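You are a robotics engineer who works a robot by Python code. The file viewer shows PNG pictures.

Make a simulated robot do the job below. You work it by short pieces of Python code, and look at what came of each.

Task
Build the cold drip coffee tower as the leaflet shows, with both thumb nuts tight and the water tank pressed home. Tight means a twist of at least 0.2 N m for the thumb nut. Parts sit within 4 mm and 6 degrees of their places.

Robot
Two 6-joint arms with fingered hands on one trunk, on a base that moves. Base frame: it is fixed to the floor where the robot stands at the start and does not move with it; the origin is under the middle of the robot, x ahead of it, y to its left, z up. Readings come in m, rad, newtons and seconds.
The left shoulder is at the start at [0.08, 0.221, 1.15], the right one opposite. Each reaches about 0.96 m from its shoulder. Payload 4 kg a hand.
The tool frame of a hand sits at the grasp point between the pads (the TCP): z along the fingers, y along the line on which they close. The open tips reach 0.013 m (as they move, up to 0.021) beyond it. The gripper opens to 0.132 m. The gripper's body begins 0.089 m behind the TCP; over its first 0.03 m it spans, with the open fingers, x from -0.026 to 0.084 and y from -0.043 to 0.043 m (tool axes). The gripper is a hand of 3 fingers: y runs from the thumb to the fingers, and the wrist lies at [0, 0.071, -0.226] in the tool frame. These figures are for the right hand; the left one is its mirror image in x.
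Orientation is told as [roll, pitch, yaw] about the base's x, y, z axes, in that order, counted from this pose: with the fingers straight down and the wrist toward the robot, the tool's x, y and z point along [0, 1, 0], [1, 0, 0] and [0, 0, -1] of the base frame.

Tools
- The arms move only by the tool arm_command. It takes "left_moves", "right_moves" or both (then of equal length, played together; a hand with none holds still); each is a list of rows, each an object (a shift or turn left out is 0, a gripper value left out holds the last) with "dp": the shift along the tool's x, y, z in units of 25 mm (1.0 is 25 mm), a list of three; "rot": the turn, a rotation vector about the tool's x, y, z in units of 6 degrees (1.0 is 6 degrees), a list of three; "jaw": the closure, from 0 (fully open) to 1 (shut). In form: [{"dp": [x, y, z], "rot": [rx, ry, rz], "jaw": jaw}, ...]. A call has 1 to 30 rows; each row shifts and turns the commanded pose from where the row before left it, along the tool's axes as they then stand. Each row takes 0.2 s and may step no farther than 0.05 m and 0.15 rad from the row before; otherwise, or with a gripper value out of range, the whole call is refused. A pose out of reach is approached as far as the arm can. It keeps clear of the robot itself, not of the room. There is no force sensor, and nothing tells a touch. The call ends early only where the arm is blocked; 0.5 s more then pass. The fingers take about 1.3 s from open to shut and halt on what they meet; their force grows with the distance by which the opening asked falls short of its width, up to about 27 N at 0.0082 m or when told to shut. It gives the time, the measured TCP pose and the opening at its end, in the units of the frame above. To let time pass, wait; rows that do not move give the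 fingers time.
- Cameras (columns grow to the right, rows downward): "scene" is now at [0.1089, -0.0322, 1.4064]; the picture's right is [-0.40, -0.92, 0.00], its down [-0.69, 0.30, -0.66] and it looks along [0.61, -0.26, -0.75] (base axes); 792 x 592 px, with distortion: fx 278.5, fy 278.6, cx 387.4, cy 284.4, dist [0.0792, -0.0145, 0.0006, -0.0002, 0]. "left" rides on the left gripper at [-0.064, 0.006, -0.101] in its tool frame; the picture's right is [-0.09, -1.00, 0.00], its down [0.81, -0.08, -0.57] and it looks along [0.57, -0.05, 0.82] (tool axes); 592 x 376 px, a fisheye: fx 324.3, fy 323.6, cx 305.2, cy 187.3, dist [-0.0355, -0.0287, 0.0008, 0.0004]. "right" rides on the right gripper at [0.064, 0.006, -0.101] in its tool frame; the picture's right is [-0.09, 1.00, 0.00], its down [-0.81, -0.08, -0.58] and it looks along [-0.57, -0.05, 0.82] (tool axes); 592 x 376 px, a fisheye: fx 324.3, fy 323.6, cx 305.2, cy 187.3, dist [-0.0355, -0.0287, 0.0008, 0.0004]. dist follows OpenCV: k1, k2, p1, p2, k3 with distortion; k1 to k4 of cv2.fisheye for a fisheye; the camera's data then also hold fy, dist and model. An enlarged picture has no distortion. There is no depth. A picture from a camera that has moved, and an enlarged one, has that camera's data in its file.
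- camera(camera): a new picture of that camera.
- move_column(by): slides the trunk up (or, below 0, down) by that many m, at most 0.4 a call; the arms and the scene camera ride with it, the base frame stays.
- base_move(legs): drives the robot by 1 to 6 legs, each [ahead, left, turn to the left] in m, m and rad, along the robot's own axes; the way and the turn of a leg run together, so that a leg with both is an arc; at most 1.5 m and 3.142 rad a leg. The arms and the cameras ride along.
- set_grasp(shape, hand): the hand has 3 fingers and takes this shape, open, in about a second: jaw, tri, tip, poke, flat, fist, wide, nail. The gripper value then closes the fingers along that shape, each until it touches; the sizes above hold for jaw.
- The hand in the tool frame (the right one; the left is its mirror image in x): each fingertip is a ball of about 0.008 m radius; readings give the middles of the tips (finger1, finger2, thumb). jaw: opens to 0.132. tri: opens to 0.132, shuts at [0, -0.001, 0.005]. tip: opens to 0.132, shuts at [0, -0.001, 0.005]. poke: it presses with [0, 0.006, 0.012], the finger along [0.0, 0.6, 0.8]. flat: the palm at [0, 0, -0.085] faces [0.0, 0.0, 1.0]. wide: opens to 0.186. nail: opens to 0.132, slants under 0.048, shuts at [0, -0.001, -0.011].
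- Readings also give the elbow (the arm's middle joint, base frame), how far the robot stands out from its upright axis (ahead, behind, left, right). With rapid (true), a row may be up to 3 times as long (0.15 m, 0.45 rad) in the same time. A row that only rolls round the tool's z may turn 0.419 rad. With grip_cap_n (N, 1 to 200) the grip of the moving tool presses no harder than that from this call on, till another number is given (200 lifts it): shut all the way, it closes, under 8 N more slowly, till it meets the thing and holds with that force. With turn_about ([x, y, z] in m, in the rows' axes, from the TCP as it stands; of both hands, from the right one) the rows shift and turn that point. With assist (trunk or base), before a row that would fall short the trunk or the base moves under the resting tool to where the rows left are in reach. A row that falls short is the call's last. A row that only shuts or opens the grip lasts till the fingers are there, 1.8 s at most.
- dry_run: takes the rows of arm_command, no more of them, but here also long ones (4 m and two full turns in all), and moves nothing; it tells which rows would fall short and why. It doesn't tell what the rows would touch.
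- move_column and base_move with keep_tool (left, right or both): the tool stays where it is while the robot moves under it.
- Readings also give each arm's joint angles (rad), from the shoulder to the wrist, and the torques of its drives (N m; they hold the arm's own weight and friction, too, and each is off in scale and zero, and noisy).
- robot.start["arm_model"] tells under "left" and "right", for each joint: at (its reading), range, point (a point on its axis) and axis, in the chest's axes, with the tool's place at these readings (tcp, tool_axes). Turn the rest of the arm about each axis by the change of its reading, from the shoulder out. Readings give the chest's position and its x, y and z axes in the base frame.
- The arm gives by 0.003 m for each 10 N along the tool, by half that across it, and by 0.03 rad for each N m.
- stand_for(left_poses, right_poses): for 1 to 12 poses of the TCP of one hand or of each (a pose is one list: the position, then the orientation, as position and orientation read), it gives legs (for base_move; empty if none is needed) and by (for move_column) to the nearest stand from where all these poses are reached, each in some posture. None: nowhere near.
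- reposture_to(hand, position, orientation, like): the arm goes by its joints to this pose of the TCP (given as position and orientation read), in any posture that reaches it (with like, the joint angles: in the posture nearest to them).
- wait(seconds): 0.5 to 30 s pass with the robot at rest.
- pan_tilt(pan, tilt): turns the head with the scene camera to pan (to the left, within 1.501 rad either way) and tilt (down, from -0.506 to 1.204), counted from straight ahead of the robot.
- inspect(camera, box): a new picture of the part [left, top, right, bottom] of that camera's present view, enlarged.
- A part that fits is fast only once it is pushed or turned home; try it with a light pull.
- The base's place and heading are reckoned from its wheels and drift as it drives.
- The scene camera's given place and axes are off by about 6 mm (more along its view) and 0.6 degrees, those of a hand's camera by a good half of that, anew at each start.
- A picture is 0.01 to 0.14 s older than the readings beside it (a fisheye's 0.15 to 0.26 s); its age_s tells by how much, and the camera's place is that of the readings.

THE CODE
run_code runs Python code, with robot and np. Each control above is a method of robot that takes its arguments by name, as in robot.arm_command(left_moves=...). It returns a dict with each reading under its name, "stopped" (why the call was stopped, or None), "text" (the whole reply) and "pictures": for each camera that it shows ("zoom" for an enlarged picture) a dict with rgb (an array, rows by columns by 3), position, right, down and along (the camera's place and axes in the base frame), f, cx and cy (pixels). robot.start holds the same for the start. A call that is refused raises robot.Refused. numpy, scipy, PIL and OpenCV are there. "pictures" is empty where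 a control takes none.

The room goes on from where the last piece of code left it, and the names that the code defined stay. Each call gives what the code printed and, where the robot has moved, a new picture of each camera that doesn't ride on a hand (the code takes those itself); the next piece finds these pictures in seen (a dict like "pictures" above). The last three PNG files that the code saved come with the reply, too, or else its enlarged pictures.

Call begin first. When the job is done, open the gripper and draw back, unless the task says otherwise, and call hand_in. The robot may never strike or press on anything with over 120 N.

Request:
begin()

```text
The code runs in /workdir/runs/start0.
time_s: 0.0
left_position: [0.4457, 0.5983, 0.6195]
left_orientation: [0.373, -0.339, -0.065]
left_finger_gap: 0.1321
left_shape: jaw
left_fingertips: [[-0.0116, 0.0734, 0.0053], [0.0122, 0.074, 0.0046], [0.0003, -0.0748, 0.0038]]
left_joint angles: [0.691, 0.227, 0.0, 1.599, -0.496, -1.871, -0.705]
left_joint torques: [-0.03, 12.85, -1.17, 7.45, -0.34, 0.05, 0.11]
left_elbow: [0.1718, 0.2983, 0.7918]
right_position: [0.2074, -0.2686, 1.2735]
right_orientation: [0.0, -0.001, 0.001]
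right_finger_gap: 0.132
right_shape: jaw
right_fingertips: [[0.0124, 0.0732, 0.005], [-0.012, 0.0733, 0.0054], [0.0, -0.0752, 0.0045]]
right_joint angles: [0.246, 1.609, 0.0, 2.169, 0.162, 1.82, -0.15]
right_joint torques: [1.35, 13.4, -0.68, -3.46, 0.07, -0.49, -0.02]
right_elbow: [0.4428, -0.3135, 1.2021]
trunk travel left (down, up): [-0.402, 0.438]
robot x, y, heading: [-0.0003, -0.0022, 0.001]
stands out: [0.53, 0.29, 0.617, 0.374]
chest position: [0.0029, -0.0004, 1.1493]
chest axes: [[1.0, 0.0, -0.0024], [0.0, 1.0, -0.0004], [0.0024, 0.0004, 1.0]]
head pan, tilt: [-0.408, 0.845]
at 0 s; pictures: scene
```

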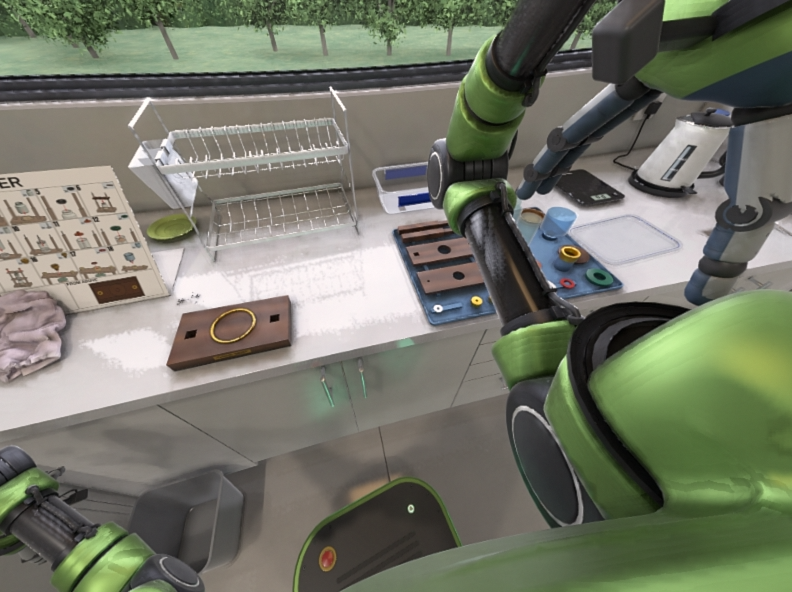

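```python
import json
print({k:(v if k not in('pictures','text') else None) for k,v in robot.start.items()})
r=robot.pan_tilt(pan=0.35,tilt=0.6)
print(r['text'])
```

```text
{'stopped': None, 'text': None, 'time_s': 0.0, 'left_position': [0.4457, 0.5983, 0.6195], 'left_orientation': [0.373, -0.339, -0.065], 'left_finger_gap': 0.1321, 'left_shape': 'jaw', 'left_fingertips': [[-0.0116, 0.0734, 0.0053], [0.0122, 0.074, 0.0046], [0.0003, -0.0748, 0.0038]], 'left_joint angles': [0.691, 0.227, 0.0, 1.599, -0.496, -1.871, -0.705], 'left_joint torques': [-0.03, 12.85, -1.17, 7.45, -0.34, 0.05, 0.11], 'left_elbow': [0.1718, 0.2983, 0.7918], 'right_position': [0.2074, -0.2686, 1.2735], 'right_orientation': [0.0, -0.001, 0.001], 'right_finger_gap': 0.132, 'right_shape': 'jaw', 'right_fingertips': [[0.0124, 0.0732, 0.005], [-0.012, 0.0733, 0.0054], [0.0, -0.0752, 0.0045]], 'right_joint angles': [0.246, 1.609, 0.0, 2.169, 0.162, 1.82, -0.15], 'right_joint torques': [1.35, 13.4, -0.68, -3.46, 0.07, -0.49, -0.02], 'right_elbow': [0.4428, -0.3135, 1.2021], 'trunk travel left (down, up)': [-0.402, 0.438], 'robot x, y, heading': [-0.0003, -0.0022, 0.001], 'stands out': [0.53, 0.29, 0.617, 0.374], 'chest position': [0.0029, -0.0004, 1.1493], 'chest axes': [[1.0, 0.0, -0.0024], [0.0, 1.0, -0.0004], [0.0024, 0.0004, 1.0]], 'head pan, tilt': [-0.408, 0.845], 'pictures': None, 'arm_model': {'left': {'at': [0.69167, 0.22654, 0.0, 1.59837, -0.4962, -1.87029, -0.70476], 'range': [[-1.8675, 1.8675], [-1.15192, 2.16421], [0.0, 0.0], [0.03491, 2.56563], [-2.86234, 2.86234], [-2.00713, 2.00713], [-3.00197, 3.00197]], 'point': [[0.077, 0.2204, 0.104], [0.0772, 0.2204, 0.0004], [0.097, 0.2365, -0.1092], [0.1714, 0.2978, -0.3562], [0.2604, 0.3715, -0.3652], [0.4336, 0.5151, -0.3063], [0.4094, 0.5363, -0.3684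]], 'axis': [[-0.0024, -0.0004, 1.0], [0.6379, -0.7701, 0.0012], [0.0, 0.0, 0.0], [0.6379, -0.7701, 0.0012], [-0.7448, -0.6173, -0.2535], [0.6542, -0.6007, -0.4594], [0.3453, -0.3032, 0.8882]], 'slides': [False, False, False, False, False, False, False], 'tcp': [0.4433, 0.5971, -0.5278], 'tool_axes': [[-0.0625, 0.9368, 0.3441], [0.9393, -0.0613, 0.3376], [0.3374, 0.3443, -0.8761]]}, 'right': {'at': [0.24574, 1.6085, 0.0, 2.16997, 0.16162, 1.8202, -0.14992], 'range': [[-1.8675, 1.8675], [-1.15192, 2.16421], [0.0, 0.0], [0.03491, 2.56563], [-2.86234, 2.86234], [-2.00713, 2.00713], [-3.00197, 3.00197]], 'point': [[0.077, -0.2213, 0.1038], [0.0772, -0.2213, 0.0002], [0.1863, -0.2486, 0.0047], [0.4392, -0.3121, 0.0531], [0.4054, -0.3038, 0.1636], [0.2708, -0.2702, 0.3503], [0.226, -0.2701, 0.2965]], 'axis': [[0.0024, 0.0004, -1.0], [-0.2433, -0.9699, -0.001], [0.0, 0.0, 0.0], [-0.2433, -0.9699, -0.001], [-0.5787, 0.1444, 0.8027], [-0.1149, -0.9888, 0.095], [-0.6397, 0.0004, -0.7687]], 'slides': [False, False, False, False, False, False, False], 'tcp': [0.201, -0.2701, 0.1244], 'tool_axes': [[0.0001, 1.0, 0.0005], [1.0, -0.0001, 0.0041], [0.0041, 0.0005, -1.0]]}}}
time_s: 1.5
left_position: [0.4458, 0.5983, 0.6196]
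left_orientation: [0.375, -0.338, -0.065]
left_finger_gap: 0.1321
left_shape: jaw
left_fingertips: [[-0.0116, 0.0734, 0.0053], [0.0122, 0.074, 0.0046], [0.0003, -0.0748, 0.0038]]
left_joint angles: [0.691, 0.227, 0.0, 1.597, -0.497, -1.871, -0.705]
left_joint torques: [0.01, 12.9, -1.2, 7.47, -0.34, 0.05, 0.1]
left_elbow: [0.1751, 0.2965, 0.7929]
right_position: [0.2075, -0.2686, 1.2732]
right_orientation: [0.0, 0.001, 0.001]
right_finger_gap: 0.132
right_shape: jaw
right_fingertips: [[0.0124, 0.0732, 0.005], [-0.012, 0.0733, 0.0054], [0.0, -0.0752, 0.0045]]
right_joint angles: [0.244, 1.607, 0.0, 2.171, 0.162, 1.82, -0.148]
right_joint torques: [0.75, 12.83, -0.82, -3.77, 0.11, -0.54, 0.04]
right_elbow: [0.4414, -0.3118, 1.198]
trunk travel left (down, up): [-0.402, 0.438]
robot x, y, heading: [-0.0003, -0.0022, 0.001]
stands out: [0.53, 0.29, 0.617, 0.374]
chest position: [0.0029, -0.0003, 1.1493]
chest axes: [[1.0, 0.0, -0.0024], [0.0, 1.0, -0.0004], [0.0024, 0.0004, 1.0]]
head pan, tilt: [0.353, 0.6]
at 2 s; pictures: scene
```

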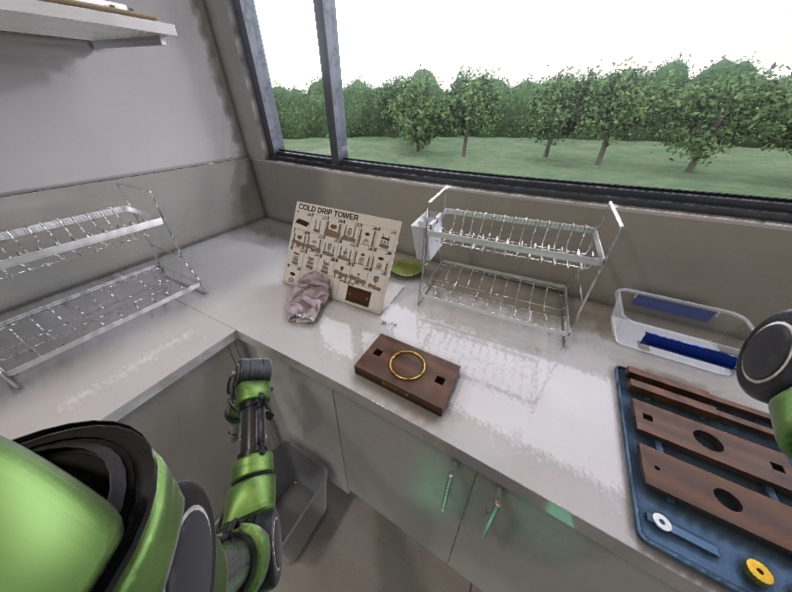

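```python
r=robot.inspect(camera='scene',box=[275,195,415,325])
z=r['pictures']['zoom']; print(z['rgb'].shape,{k:v for k,v in z.items() if k!='rgb'})
print(r['text'])
```

```text
(588, 792, 3) {'position': array([0.1209, 0.0328, 1.4279]), 'right': array([ 3.449e-01, -9.386e-01, -4.000e-04]), 'down': array([-0.5318, -0.195 , -0.8241]), 'along': array([ 0.7734,  0.2845, -0.5664]), 'f': 1267.8, 'cx': 585.7, 'cy': 403.4, 'age_s': 0.043}
4.55 times; it has an f, cx and cy of its own
at 2 s; pictures: 004_zoom.png
```

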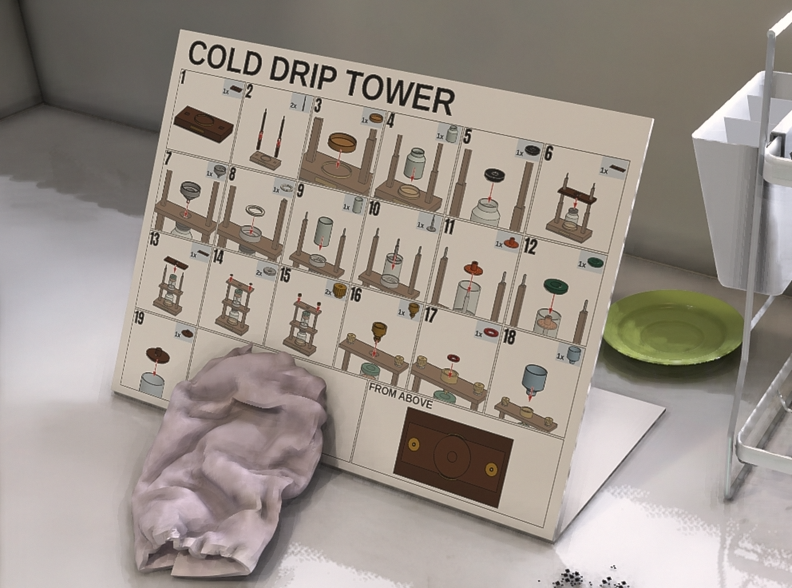

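```python
from PIL import Image
def save(name,rgb,s=1):
    im=Image.fromarray(np.asarray(rgb).astype(np.uint8))
    if s!=1: im=im.resize((int(im.width*s),int(im.height*s)),Image.LANCZOS)
    im.save(name)
def zoom(cam,box,name=None,s=1):
    z=robot.inspect(camera=cam,box=[int(b) for b in box])['pictures']['zoom']
    if name: save(name,z['rgb'],s)
    return z
z=zoom('scene',[280,205,350,285],'a.png',1.5)
z=zoom('scene',[335,215,405,300],'b.png',1.5)
```

```text
at 2 s; pictures: a.png, b.png
```

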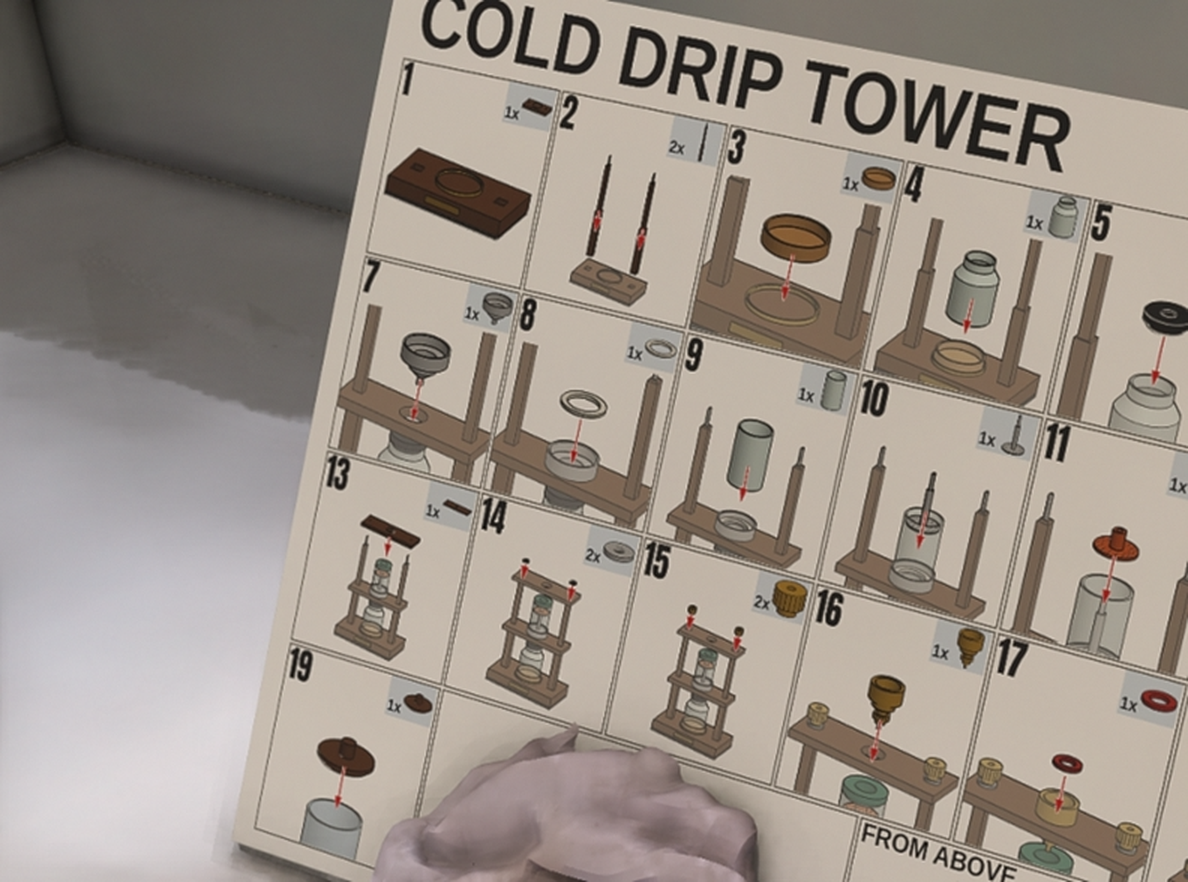

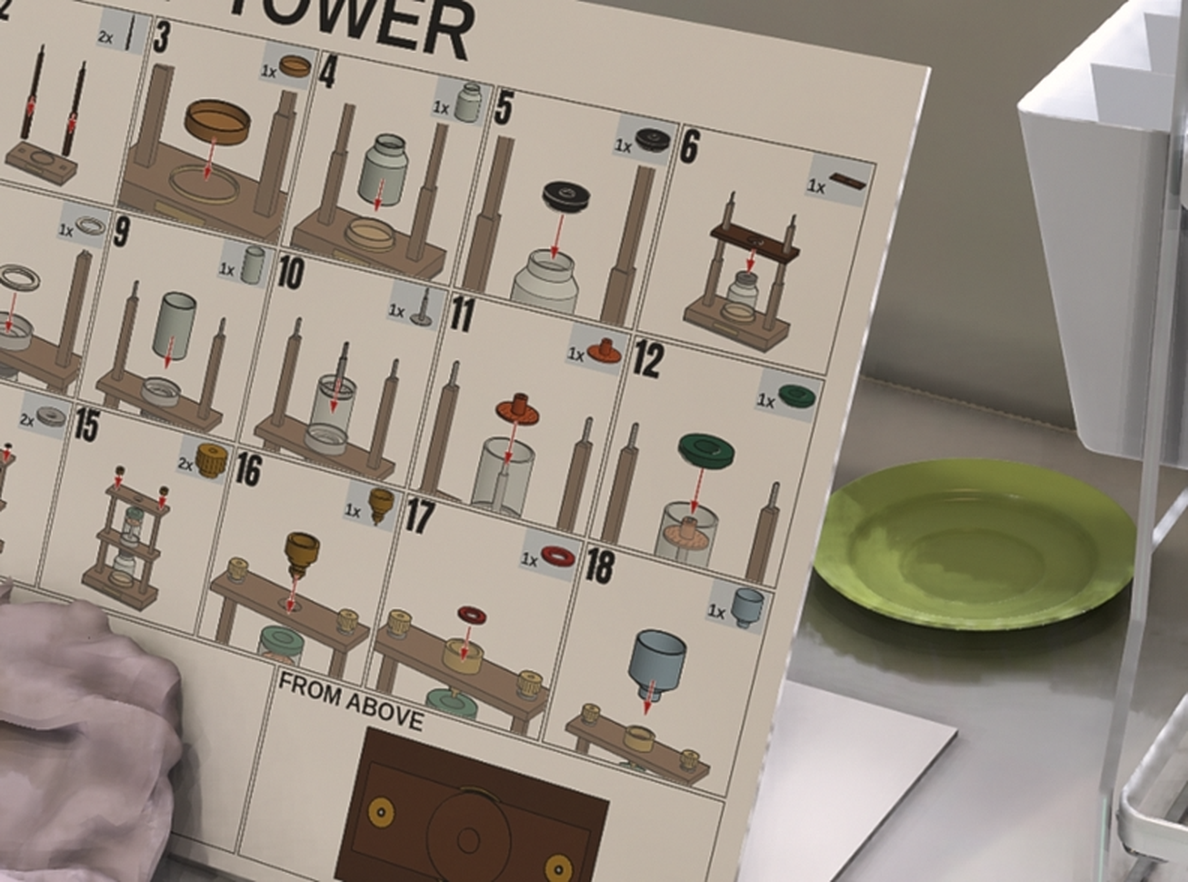

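```python
r=robot.pan_tilt(pan=-0.45,tilt=0.7)
r=robot.camera(camera='right'); save('a.png',r['pictures']['right']['rgb'],1.5); print({k:v for k,v in r['pictures']['right'].items() if k!='rgb'})
r=robot.camera(camera='left'); save('b.png',r['pictures']['left']['rgb'],1.5)
import time
```

```text
{'position': array([ 0.2128, -0.2049,  1.3732]), 'right': array([ 0.9955, -0.0947, -0.0032]), 'down': array([-0.0756, -0.8142,  0.5756]), 'along': array([-0.0571, -0.5728, -0.8177]), 'f': 324.3, 'cx': 305.2, 'cy': 187.3, 'fy': 323.6, 'dist': array([-0.0355, -0.0287,  0.0008,  0.0004]), 'model': 'fisheye', 'age_s': 0.225}
at 3 s; pictures: scene, a.png, b.png
```

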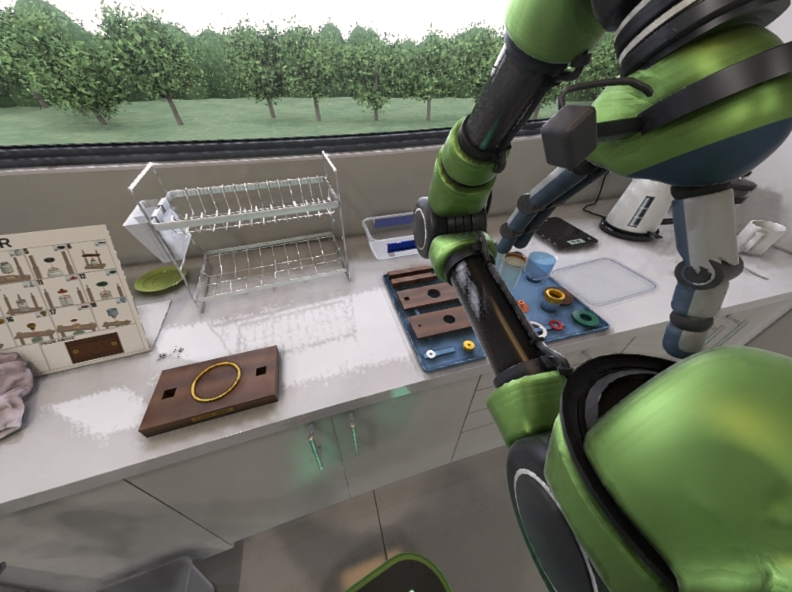

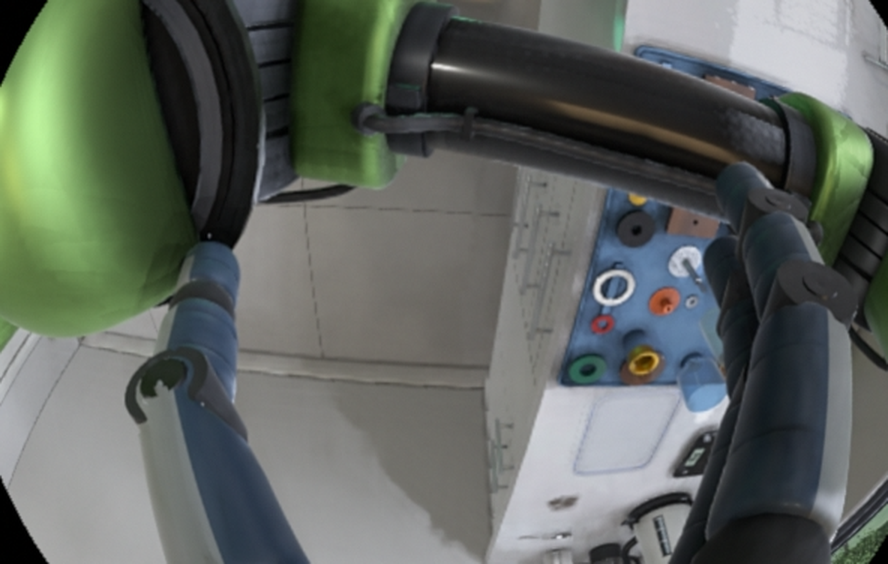

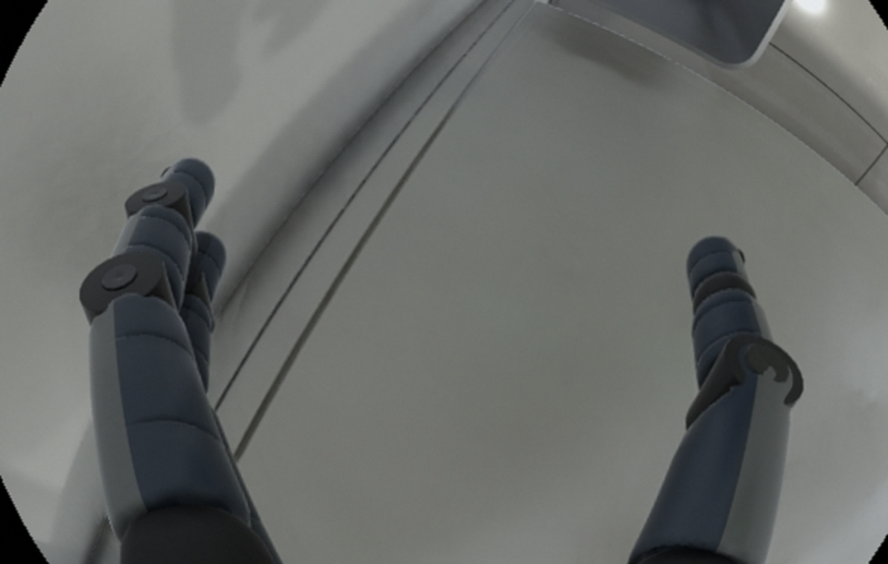

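```python
lib = r'''
import numpy as np, cv2, time, pickle
from PIL import Image, ImageDraw
from scipy.spatial.transform import Rotation as Rot
from scipy.optimize import least_squares
np.set_printoptions(precision=4,suppress=True,linewidth=150)
R0=np.array([[0,1,0],[1,0,0],[0,0,-1.]]).T
def rpy2R(o): return Rot.from_euler('xyz',o).as_matrix()@R0
def R2rpy(R): return Rot.from_matrix(R@R0.T).as_euler('xyz')
def Rz(a): return Rot.from_rotvec([0,0,a]).as_matrix()
def Rx(a): return Rot.from_rotvec([a,0,0]).as_matrix()
def Ry(a): return Rot.from_rotvec([0,a,0]).as_matrix()
def RV(v): return Rot.from_rotvec(v).as_matrix()
def unit(v): v=np.asarray(v,float); return v/np.linalg.norm(v)
D=np.pi/180
A=lambda *a: np.array(a,float)
def save(name,rgb,s=1):
    im=Image.fromarray(np.asarray(rgb).astype(np.uint8))
    if s!=1: im=im.resize((int(im.width*s),int(im.height*s)),Image.LANCZOS)
    im.save(name)
def camR(c): 
    M=np.array([c['right'],c['down'],c['along']],float).T
    u,s,vt=np.linalg.svd(M); return u@vt
def camK(c): return np.array([[c['f'],0,c['cx']],[0,c.get('fy',c['f']),c['cy']],[0,0,1.]])
def rays_cam(c,uv):
    uv=np.asarray(uv,float).reshape(-1,1,2)
    K=camK(c)
    if c.get('dist') is None: n=(uv[:,0]-[K[0,2],K[1,2]])/[K[0,0],K[1,1]]
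    elif c.get('model')=='fisheye': n=cv2.fisheye.undistortPoints(uv,K,np.array(c['dist'],float))[:,0]
    else: n=cv2.undistortPointsIter(uv,K,np.array(c['dist'],float),None,None,(3,100,1e-9))[:,0]
    d=np.c_[n,np.ones(len(n))]; return d/np.linalg.norm(d,axis=1)[:,None]
def rays(c,uv): return rays_cam(c,uv)@camR(c).T
def proj(c,P):
    P=np.asarray(P,float).reshape(-1,3)
    q=(P-c['position'])@camR(c); K=camK(c)
    if c.get('dist') is None: return q[:,:2]/q[:,2:]*[K[0,0],K[1,1]]+[K[0,2],K[1,2]]
    if c.get('model')=='fisheye':
        r=np.hypot(q[:,0],q[:,1])+1e-12; t=np.arctan2(r,q[:,2]); k=c['dist']
        td=t*(1+k[0]*t**2+k[1]*t**4+k[2]*t**6+k[3]*t**8)
        return q[:,:2]*(td/r)[:,None]*[K[0,0],K[1,1]]+[K[0,2],K[1,2]]
    return cv2.projectPoints(q.reshape(-1,1,3),np.zeros(3),np.zeros(3),K,np.array(c['dist'],float))[0][:,0]
def onz(c,uv,z):
    d=rays(c,uv); p=np.array(c['position'],float); t=(z-p[2])/d[:,2]; return p+d*t[:,None]
def tri(obs):
    M=np.zeros((3,3)); b=np.zeros(3); L=[]
    for c,uv in obs:
        d=rays(c,uv)[0]; p=np.array(c['position'],float); Pm=np.eye(3)-np.outer(d,d); M+=Pm; b+=Pm@p; L.append((Pm,p))
    X=np.linalg.solve(M,b); return X,np.array([np.linalg.norm(Pm@(X-p)) for Pm,p in L])
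'''
open('lib1.py','w').write(lib); exec(lib)
print(rpy2R([0.373,-0.339,-0.065]).T)
c0=robot.start['pictures']['scene']; c2=seen['scene']
print({k:v for k,v in c0.items() if k!='rgb'})
print({k:v for k,v in c2.items() if k!='rgb'})
cR=robot.camera(camera='right')['pictures']['right']
# green lid, red ring
print(tri([(c2,[585,317]),(cR,[587/1.5,369/1.5])]))
print(tri([(c2,[557,325]),(cR,[603/1.5,324/1.5])]))
print(tri([(c2,[609,327]),(cR,[561/1.5,383/1.5])]))
```

```text
[[-0.0604  0.9371  0.3437]
 [ 0.9411 -0.0613  0.3325]
 [ 0.3327  0.3435 -0.8782]]
{'position': array([ 0.1089, -0.0322,  1.4064]), 'right': array([-0.3979, -0.9174,  0.0013]), 'down': array([-0.6878,  0.2974, -0.6622]), 'along': array([ 0.6071, -0.2644, -0.7493]), 'f': 278.5, 'cx': 387.4, 'cy': 284.4, 'fy': 278.6, 'dist': array([ 0.0792, -0.0145,  0.0006, -0.0002,  0.    ]), 'model': 'radial', 'age_s': 0.037}
{'position': array([ 0.114 , -0.0382,  1.4189]), 'right': array([-0.4341, -0.9009,  0.0014]), 'down': array([-0.5815,  0.2791, -0.7642]), 'along': array([ 0.688 , -0.3326, -0.645 ]), 'f': 278.5, 'cx': 387.4, 'cy': 284.4, 'fy': 278.6, 'dist': array([ 0.0792, -0.0145,  0.0006, -0.0002,  0.    ]), 'model': 'radial', 'age_s': 0.036}
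(array([ 0.3637, -0.7527,  0.8537]), array([0.003, 0.003]))
(array([ 0.3854, -0.683 ,  0.8324]), array([0.0001, 0.0001]))
(array([ 0.3313, -0.8274,  0.8116]), array([0.0018, 0.0018]))
at 3 s; pictures: none, as the robot has not moved
```

```python
lib = r'''
AM=robot.start['arm_model']
JI=[0,1,3,4,5,6]
def fk(hand,q,full=False):
    m=AM[hand]; R=np.eye(3); t=np.zeros(3); pts=[]; axs=[]
    for i in range(7):
        a=np.array(m['axis'][i]); p=np.array(m['point'][i])
        pts.append(R@p+t); axs.append(R@a)
        if i==2: continue
        Ri=RV(unit(a)*(q[i]-m['at'][i])); t=R@(p-Ri@p)+t; R=R@Ri
    T=np.array(m['tool_axes']).T; u,s,vt=np.linalg.svd(T)
    P=R@np.array(m['tcp'])+t; RR=R@(u@vt)
    return (P,RR,np.array(pts),np.array(axs)) if full else (P,RR)
def ik(hand,P,R,q0,it=60):
    q=np.array(q0,float); rg=np.array(AM[hand]['range'])
    for k in range(it):
        p,r,pts,axs=fk(hand,q,True)
        e=np.r_[P-p,0.3*Rot.from_matrix(R@r.T).as_rotvec()]
        if np.linalg.norm(e)<2e-5: break
        J=np.array([np.r_[np.cross(axs[i],p-pts[i]),0.3*axs[i]] for i in JI]).T
        dq=np.linalg.solve(J.T@J+1e-5*np.eye(6),J.T@e); n=np.abs(dq).max()
        if n>0.35: dq*=0.35/n
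        q[JI]+=dq; q=np.clip(q,rg[:,0],rg[:,1])
    return q,np.linalg.norm(e)
def ik_all(hand,P,R,n=24,seed=0):
    rng=np.random.default_rng(seed); rg=np.array(AM[hand]['range']); out=[]
    for k in range(n):
        q,e=ik(hand,P,R,rng.uniform(rg[:,0],rg[:,1]),40)
        if e<1e-3 and not any(np.abs(q-o).max()<0.05 for o in out): out.append(q)
    return out
def margin(hand,q):
    rg=np.array(AM[hand]['range']); return np.minimum(q-rg[:,0],rg[:,1]-q)[JI].min()
S={}
def upd(r):
    for k,v in r.items():
        if k not in('pictures',): S[k]=v
    return r
def pose(hand): return np.array(S[hand+'_position'],float),rpy2R(S[hand+'_orientation'])
def Q(hand): return np.array(S[hand+'_joint angles'],float)
def chest():
    M=np.array(S['chest axes'],float).T; u,s,vt=np.linalg.svd(M); return np.array(S['chest position'],float),u@vt
def tochest(P,R):
    c,M=chest(); return M.T@(np.array(P)-c),M.T@R
def st(h=None):
    for hand in ([h] if h else ['left','right']):
        print(hand,S[hand+'_position'],S[hand+'_orientation'],'gap',S[hand+'_finger_gap'],'q',S[hand+'_joint angles'])
    print('t',S['time_s'],'base',S['robot x, y, heading'],'chest',S['chest position'],'stopped',S.get('stopped'))
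'''
open('lib2.py','w').write(lib); exec(lib)
upd(robot.wait(seconds=0.5)); st()
for h in ('left','right'):
    p,R=fk(h,Q(h)); c,M=chest(); print(c+M@p,R2rpy(M@R))
c1=dict(position=A(0.1209, 0.0328, 1.4279),right=A(3.449e-01, -9.386e-01, -4.000e-04),down=A(-0.5318, -0.195 , -0.8241),along=A(0.7734,  0.2845, -0.5664),f=278.5,fy=278.6,cx=387.4,cy=284.4,dist=c0['dist'],model='radial')
print('counter corner',onz(c1,[[238,332],[0,445],[440,448],[690,578]],0.83))
print('base',onz(c1,[[381,335],[461,367],[443,407],[354,363]],0.855))
print('leaflet',onz(c1,[[281,283],[381,314]],0.83),'cloth',onz(c1,[[288,320],[318,323]],0.83))
print('rack',onz(c1,[[419,308],[563,347]],0.83))
print('tray',onz(c2,[[384,275],[424,371],[609,327]],0.83))
print(tri([(c1,[381,335]),(c0,[182,314])]),tri([(c1,[461,367]),(c0,[290,296])]))
```

```text
left [0.4458, 0.5983, 0.6196] [0.375, -0.338, -0.065] gap 0.1321 q [0.691, 0.227, 0.0, 1.597, -0.497, -1.871, -0.705]
right [0.2075, -0.2686, 1.2732] [0.0, 0.001, 0.001] gap 0.132 q [0.244, 1.607, 0.0, 2.171, 0.162, 1.82, -0.148]
t 3.5 base [-0.0003, -0.0022, 0.001] chest [0.0029, -0.0004, 1.1493] stopped None
[0.4449 0.5963 0.6199] [ 0.373  -0.3404 -0.0651]
[ 0.2043 -0.2705  1.2729] [-0.0012 -0.001   0.0005]
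counter corner [[ 0.549   0.665   0.83  ]
 [ 0.1559  0.8543  0.83  ]
 [ 0.4281  0.033   0.83  ]
 [ 0.3877 -0.3334  0.83  ]]
base [[0.6566 0.2495 0.855 ]
 [0.6228 0.0202 0.855 ]
 [0.5004 0.0427 0.855 ]
 [0.5403 0.2783 0.855 ]]
leaflet [[0.8079 0.7137 0.83  ]
 [0.7693 0.2937 0.83  ]] cloth [[0.6423 0.5601 0.83  ]
 [0.6618 0.4638 0.83  ]]
rack [[ 0.8423  0.1847  0.83  ]
 [ 0.817  -0.2334  0.83  ]]
tray [[ 0.792  -0.353   0.83  ]
 [ 0.4167 -0.2817  0.83  ]
 [ 0.3256 -0.8014  0.83  ]]
(array([0.6542, 0.2473, 0.86  ]), array([0.0018, 0.0018])) (array([0.6745, 0.0192, 0.7945]), array([0.001, 0.001]))
at 4 s; pictures: scene
```

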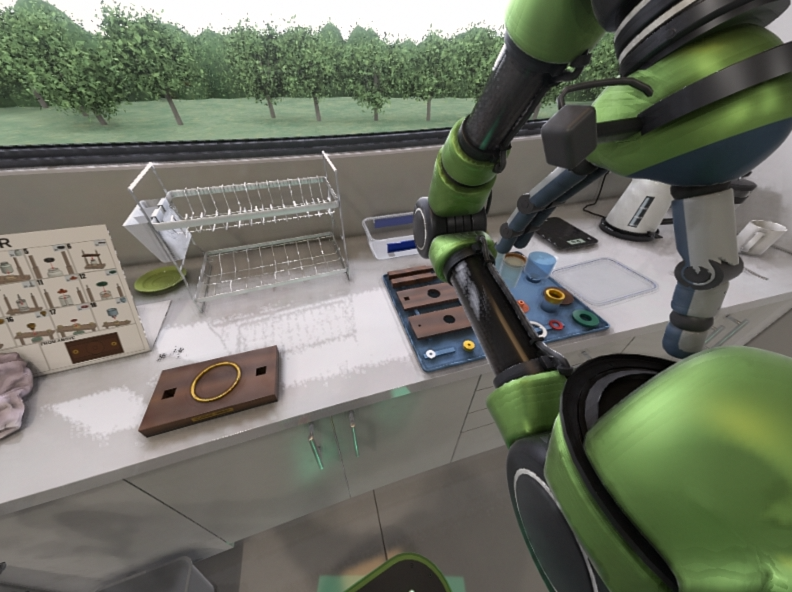

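```python
t0=time.time()
for z in (-0.6,-0.45,-0.3,-0.15):
  for x in (0.35,0.5,0.65):
    s=''
    for yaw in range(-180,180,30):
        so=ik_all('right',A(x,-0.22,z),rpy2R([0,0,yaw*D]),n=6)
        s+=' %d:%s'%(yaw,('%.2f/%.1f'%max((margin('right',q),abs(q[5])) for q in so)) if so else '--')
    print(z,x,s)
print(time.time()-t0)
```

```text
-0.6 0.35  -180:-- -150:0.19/1.1 -120:0.39/1.5 -90:0.20/1.8 -60:-- -30:-- 0:-- 30:-- 60:-- 90:0.19/1.8 120:0.54/1.5 150:0.49/1.1
-0.6 0.5  -180:-- -150:0.55/1.1 -120:0.37/1.4 -90:0.26/1.7 -60:-- -30:-- 0:-- 30:-- 60:-- 90:0.26/1.7 120:0.58/1.4 150:0.56/1.1
-0.6 0.65  -180:-- -150:0.58/1.0 -120:0.38/1.3 -90:0.41/1.5 -60:0.27/1.7 -30:-- 0:-- 30:-- 60:0.33/1.7 90:0.47/1.5 120:0.74/1.3 150:0.58/1.0
-0.45 0.35  -180:-- -150:0.10/1.5 -120:0.17/1.8 -90:-- -60:-- -30:-- 0:-- 30:-- 60:-- 90:-- 120:0.17/1.8 150:0.10/1.5
-0.45 0.5  -180:-- -150:0.38/1.5 -120:0.24/1.8 -90:-- -60:-- -30:-- 0:-- 30:-- 60:-- 90:-- 120:0.24/1.8 150:0.38/1.5
-0.45 0.65  -180:-- -150:0.40/1.4 -120:0.35/1.6 -90:0.13/1.9 -60:-- -30:-- 0:-- 30:-- 60:-- 90:0.12/1.9 120:0.39/1.6 150:0.41/1.4
-0.3 0.35  -180:-- -150:-- -120:-- -90:-- -60:-- -30:-- 0:-- 30:-- 60:-- 90:-- 120:-- 150:--
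-0.3 0.5  -180:-- -150:0.05/2.0 -120:-- -90:-- -60:-- -30:-- 0:-- 30:-- 60:-- 90:-- 120:-- 150:0.05/2.0
-0.3 0.65  -180:-- -150:0.09/1.7 -120:0.11/1.9 -90:-- -60:-- -30:-- 0:-- 30:-- 60:-- 90:-- 120:0.11/1.9 150:0.28/1.7
-0.15 0.35  -180:-- -150:-- -120:-- -90:-- -60:-- -30:-- 0:-- 30:-- 60:-- 90:-- 120:-- 150:--
-0.15 0.5  -180:-- -150:-- -120:-- -90:-- -60:-- -30:-- 0:-- 30:-- 60:-- 90:-- 120:-- 150:--
-0.15 0.65  -180:-- -150:0.01/2.0 -120:-- -90:-- -60:-- -30:-- 0:-- 30:-- 60:-- 90:-- 120:-- 150:0.01/2.0
53.109577655792236
at 4 s; pictures: none, as the robot has not moved
```

```python
lib = r'''
import math
def skew(a): return np.array([[0,-a[2],a[1]],[a[2],0,-a[0]],[-a[1],a[0],0]])
_M={}
for h in ('left','right'):
    m=AM[h]; ax=[unit(a) if np.linalg.norm(a)>0 else np.zeros(3) for a in m['axis']]
    T=np.array(m['tool_axes']).T; u,s,vt=np.linalg.svd(T)
    _M[h]=dict(ax=ax,K=[skew(a) for a in ax],K2=[skew(a)@skew(a) for a in ax],p=[np.array(p) for p in m['point']],at=m['at'],T=u@vt,tcp=np.array(m['tcp']),rg=np.array(m['range']))
I3=np.eye(3)
def fk(hand,q,full=False):
    m=_M[hand]; R=I3; t=np.zeros(3); pts=np.zeros((7,3)); axs=np.zeros((7,3))
    for i in range(7):
        p=m['p'][i]; pts[i]=R@p+t; axs[i]=R@m['ax'][i]
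        if i==2: continue
        a=q[i]-m['at'][i]; R=R@(I3+math.sin(a)*m['K'][i]+(1-math.cos(a))*m['K2'][i]); t=pts[i]-R@p
    P=R@m['tcp']+t; RR=R@m['T']
    return (P,RR,pts,axs) if full else (P,RR)
def logR(R): return cv2.Rodrigues(np.ascontiguousarray(R))[0][:,0]
def ik(hand,P,R,q0,it=60):
    q=np.array(q0,float); rg=_M[hand]['rg']
    for k in range(it):
        p,r,pts,axs=fk(hand,q,True)
        e=np.concatenate([P-p,0.3*logR(R@r.T)])
        if e@e<4e-10: break
        a=axs[JI]; d=p-pts[JI]
        J=np.array([a[:,1]*d[:,2]-a[:,2]*d[:,1],a[:,2]*d[:,0]-a[:,0]*d[:,2],a[:,0]*d[:,1]-a[:,1]*d[:,0],0.3*a[:,0],0.3*a[:,1],0.3*a[:,2]])
        dq=np.linalg.solve(J.T@J+1e-5*np.eye(6),J.T@e); n=np.abs(dq).max()
        if n>0.35: dq*=0.35/n
        q[JI]+=dq; q=np.clip(q,rg[:,0],rg[:,1])
    return q,np.linalg.norm(e)
def rows_for(p0,Ra,wps,v=0.03,w=0.1,jaw=None):
    """wps: list of (P,R); straight lines, v m/row, w rad/row"""
    rows=[]; ps=[]; p=np.array(p0,float); R=Ra
    for P1,R1 in wps:
        P1=np.array(P1,float); rv=logR(R.T@R1); d=P1-p
        n=max(1,int(np.ceil(max(np.linalg.norm(d)/v,np.linalg.norm(rv)/w)-1e-9)))
        dR=RV(rv/n)
        for k in range(n):
            row={'dp':list(map(float,R.T@d/n/0.025)),'rot':list(map(float,rv/n/(6*D)))}
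            if jaw is not None: row['jaw']=float(jaw)
            rows.append(row); p=p+d/n; R=R@dR; ps.append((p,R))
    return rows,ps
def simpath(hand,wps,q0=None,p0=None,dz=0):
    q=Q(hand) if q0 is None else np.array(q0); p,R=pose(hand) if p0 is None else p0
    rows,ps=rows_for(p,R,wps,0.02,0.06); qs=[]; worst=0; mm=9; jump=0
    for P,R in ps:
        Pc,Rc=tochest(P-A(0,0,dz),R); q2,e=ik(hand,Pc,Rc,q,30); jump=max(jump,np.abs(q2-q).max()); q=q2; qs.append(q); worst=max(worst,e); mm=min(mm,margin(hand,q))
    return dict(err=worst,margin=mm,jump=jump,q=q,qs=np.array(qs))
def cmd(hand,rows,**kw):
    r=None
    for i in range(0,len(rows),30):
        r=upd(robot.arm_command(**{hand+'_moves':rows[i:i+30]},**kw))
        if r['stopped']: print('STOPPED',r['stopped']); break
    return r
def path(hand,wps,v=0.03,w=0.1,jaw=None,check=True,**kw):
    if check:
        s=simpath(hand,wps)
        if s['err']>2e-3 or s['jump']>0.6: raise RuntimeError('path not ok err %.4f margin %.3f jump %.2f q %s'%(s['err'],s['margin'],s['jump'],s['q']))
    p,R=pose(hand); rows,_=rows_for(p,R,wps,v,w,jaw)
    r=cmd(hand,rows,**kw)
    if r['stopped']: raise RuntimeError('stopped: '+str(r['stopped']))
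    return r
def perr(hand,P,R):
    p,r=pose(hand); return np.array(P)-p,logR(R@r.T)
def goto(hand,P,R=None,v=0.03,w=0.1,fine=0,**kw):
    if R is None: R=pose(hand)[1]
    r=path(hand,[(P,R)],v,w,**kw)
    for k in range(fine):
        e,a=perr(hand,P,R)
        if np.linalg.norm(e)<0.0004 and np.linalg.norm(a)<0.004: break
        r=path(hand,[(P,R)],v,w,check=False)
    return r
def shift(hand,d,v=0.03,**kw):
    p,R=pose(hand); return goto(hand,p+np.array(d,float),R,v=v,**kw)
def jaw(hand,j,cap=None,n=1):
    kw={} if cap is None else {'grip_cap_n':cap}
    r=cmd(hand,[{'jaw':float(j)}]*n,**kw); return S[hand+'_finger_gap']
def pic(cam,name=None,s=1):
    r=robot.camera(camera=cam); c=r['pictures'][cam]; tag(c,cam)
    if name: save(name,c['rgb'],s)
    return c
def tag(c,cam):
    c['cam']=cam; c['S']={k:v for k,v in S.items() if k not in('text','arm_model')}
def zoom(cam,box,name=None,s=1):
    z=robot.inspect(camera=cam,box=[int(round(b)) for b in box])['pictures']['zoom']; tag(z,cam)
    if name: save(name,z['rgb'],s)
    return z
def col(by):
    while abs(by)>1e-4:
        b=float(np.clip(by,-0.4,0.4)); r=upd(robot.move_column(by=b)); by-=b
        if r['stopped']: print('STOPPED',r['stopped']); break
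def head(pan,tilt): return upd(robot.pan_tilt(pan=float(pan),tilt=float(tilt)))
'''
open('lib3.py','w').write(lib); exec(lib)
p,R=pose('left')
s=simpath('left',[(p+A(-0.10,-0.10,0),R)]); print({k:v for k,v in s.items() if k!='qs'})
rows,_=rows_for(p,R,[(p+A(-0.10,-0.10,0),R)]); print(robot.dry_run(left_moves=rows)['text'])
head(0.9,0.95)
```

```text
{'err': np.float64(3.0870054757604554e-07), 'margin': np.float64(0.06707876658687595), 'jump': np.float64(0.059677858242840554), 'q': array([ 0.6508, -0.1373,  0.    ,  2.0184, -0.5092, -1.9401, -0.6986])}
every row is in reach
left fingertips at the last pose, as now bent (base frame): [[0.418, 0.483, 0.636], [0.416, 0.506, 0.644], [0.276, 0.503, 0.591]]
at 5 s; pictures: scene
```

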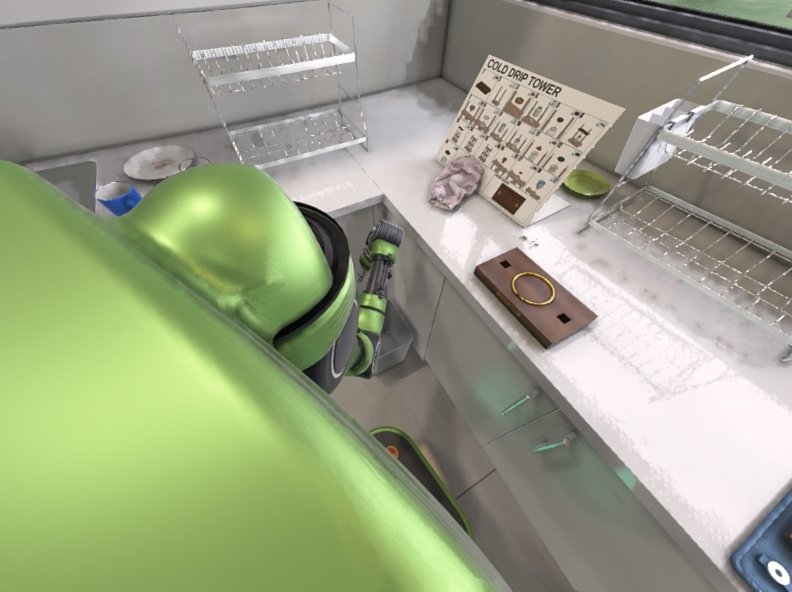

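```python
shift('left',[-0.08,-0.08,0]); st()
head(0.0,-0.5); pic('scene','a.png')
head(-1.2,0.2); pic('scene','b.png')
head(1.2,0.0)
```

```text
left [0.3681, 0.5198, 0.6174] [0.373, -0.341, -0.067] gap 0.1321 q [0.663, -0.065, 0.0, 1.941, -0.504, -1.929, -0.707]
right [0.2075, -0.269, 1.2731] [0.0, 0.001, 0.001] gap 0.132 q [0.244, 1.606, 0.0, 2.169, 0.161, 1.82, -0.148]
t 6.8 base [-0.0003, -0.0022, 0.001] chest [0.0024, -0.0007, 1.1493] stopped None
at 13 s; pictures: scene, a.png, b.png
```

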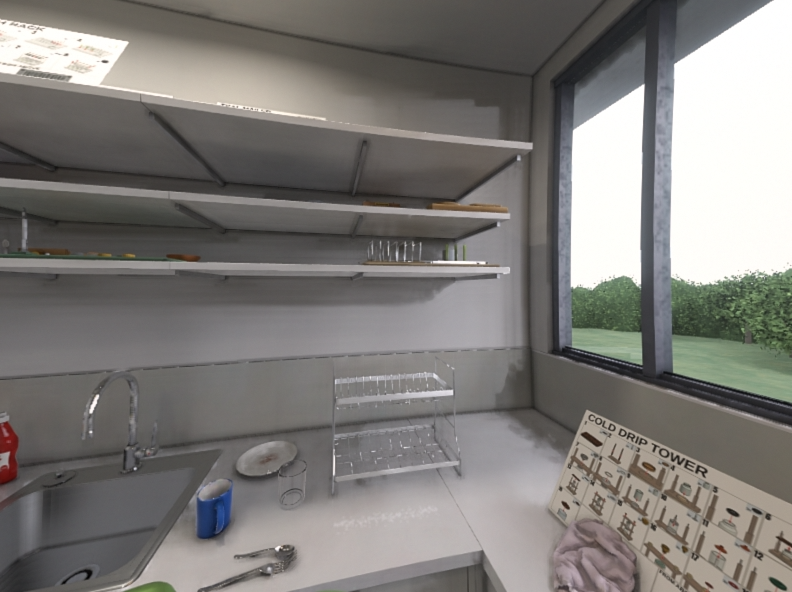

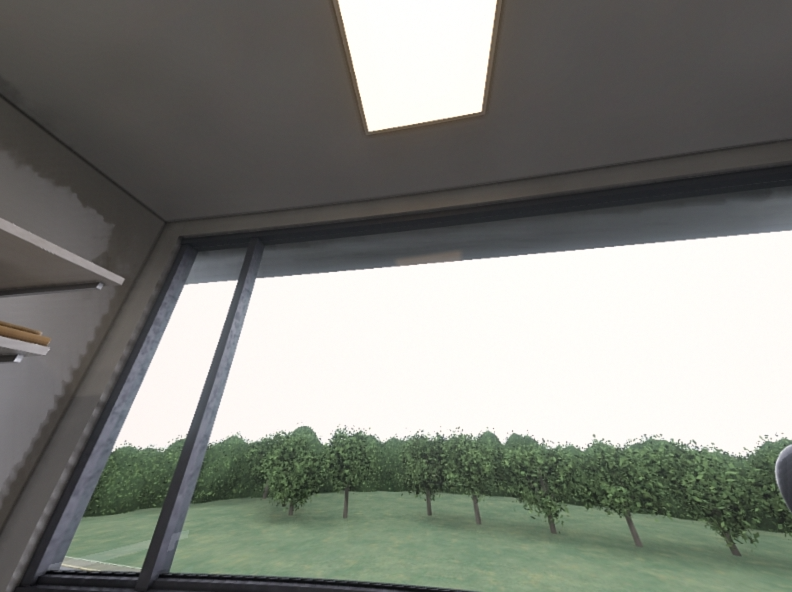

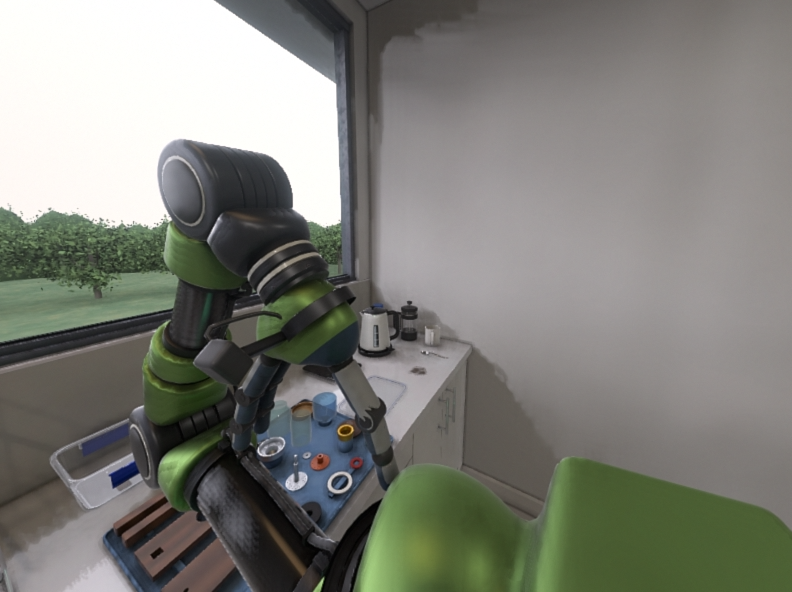

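```python
head(-0.6,0.9)
col(0.35); st()
for P,o in [((0.2,-0.68,1.15),(0,0,60*D)),((0.2,-0.68,1.15),(0,-0.5,60*D)),((0.15,-0.75,1.1),(0,0,60*D)),((0.15,-0.7,1.2),(0.5,0,-90*D))]:
    so=ik_all('right',*tochest(P,rpy2R(o)),n=16); print(P,o); [print('  ',q,round(margin('right',q),2)) for q in so]
```

```text
left [0.3674, 0.5185, 0.968] [0.374, -0.341, -0.066] gap 0.1321 q [0.665, -0.063, 0.0, 1.943, -0.506, -1.932, -0.71]
right [0.2068, -0.2699, 1.6231] [0.0, 0.001, 0.001] gap 0.132 q [0.244, 1.609, 0.0, 2.166, 0.161, 1.82, -0.148]
t 20.1 base [-0.0003, -0.0022, 0.001] chest [0.0022, 0.0008, 1.497] stopped None
(0.2, -0.68, 1.15) (0, 0, 1.0471975511965976)
   [ 1.198   0.344   0.      2.0271 -0.5488 -1.8437 -2.5413] 0.16
   [1.1977 0.3439 0.     2.027  2.5925 1.8438 0.6006] 0.16
(0.2, -0.68, 1.15) (0, -0.5, 1.0471975511965976)
(0.15, -0.75, 1.1) (0, 0, 1.0471975511965976)
   [ 1.3487  0.3862  0.      1.7848 -0.452  -1.6133 -2.5469] 0.39
   [1.3484 0.3861 0.     1.7848 2.6893 1.6134 0.5951] 0.17
(0.15, -0.7, 1.2) (0.5, 0, -1.5707963267948966)
at 20 s; pictures: scene
```

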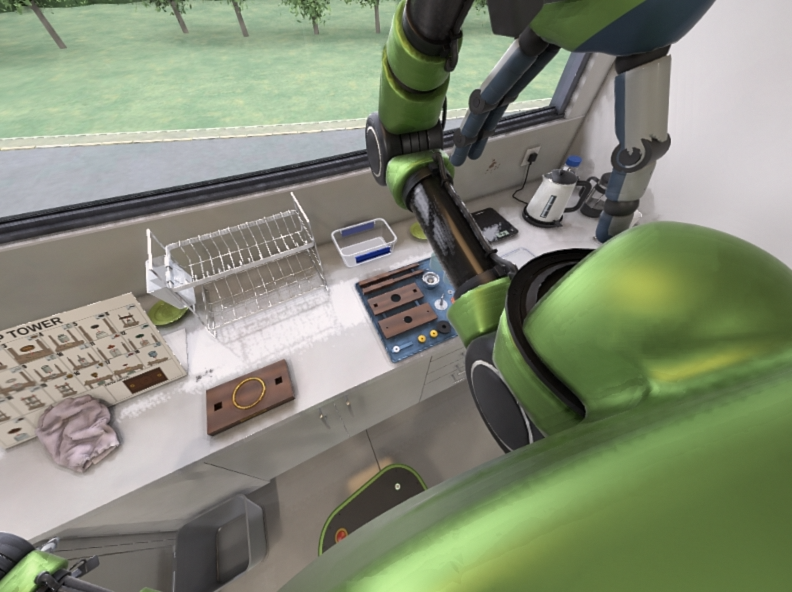

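```python
def repost(hand,P,R,like=None):
    kw={} if like is None else {'like':[float(x) for x in like]}
    r=upd(robot.reposture_to(hand=hand,position=[float(x) for x in P],orientation=[float(x) for x in R2rpy(R)],**kw))
    if r['stopped']: print('STOPPED',r['stopped'])
    return r
try:
    repost('right',(0.12,-0.78,1.15),rpy2R((0,0,60*D)),[1.3487,0.3862,0,1.7848,-0.452,-1.6133,-2.5469])
except robot.Refused as e: print(e)
st()
head(-0.75,0.9)
```

```text
left [0.3687, 0.5184, 0.9683] [0.374, -0.341, -0.066] gap 0.1321 q [0.663, -0.059, 0.0, 1.941, -0.506, -1.934, -0.709]
right [0.1203, -0.7795, 1.1495] [0.0, -0.001, 1.043] gap 0.132 q [1.422, 0.504, 0.0, 1.758, -0.414, -1.672, -2.635]
t 29.6 base [-0.0003, -0.0022, 0.001] chest [0.002, -0.0015, 1.4984] stopped None
at 31 s; pictures: scene
```

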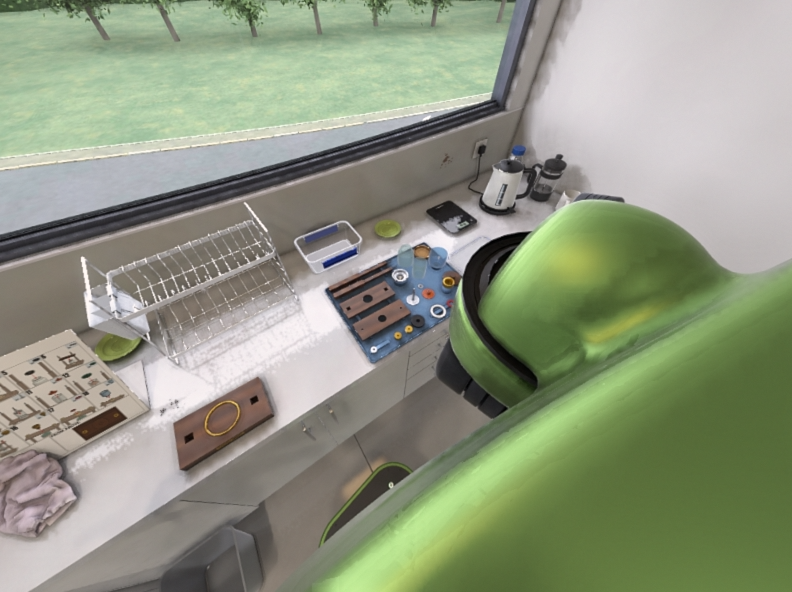

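```python
zt1=zoom('scene',[320,235,480,370],'a.png',1.6)
zb1=zoom('scene',[160,372,290,472],'b.png',1.3)
```

```text
at 31 s; pictures: a.png, b.png
```

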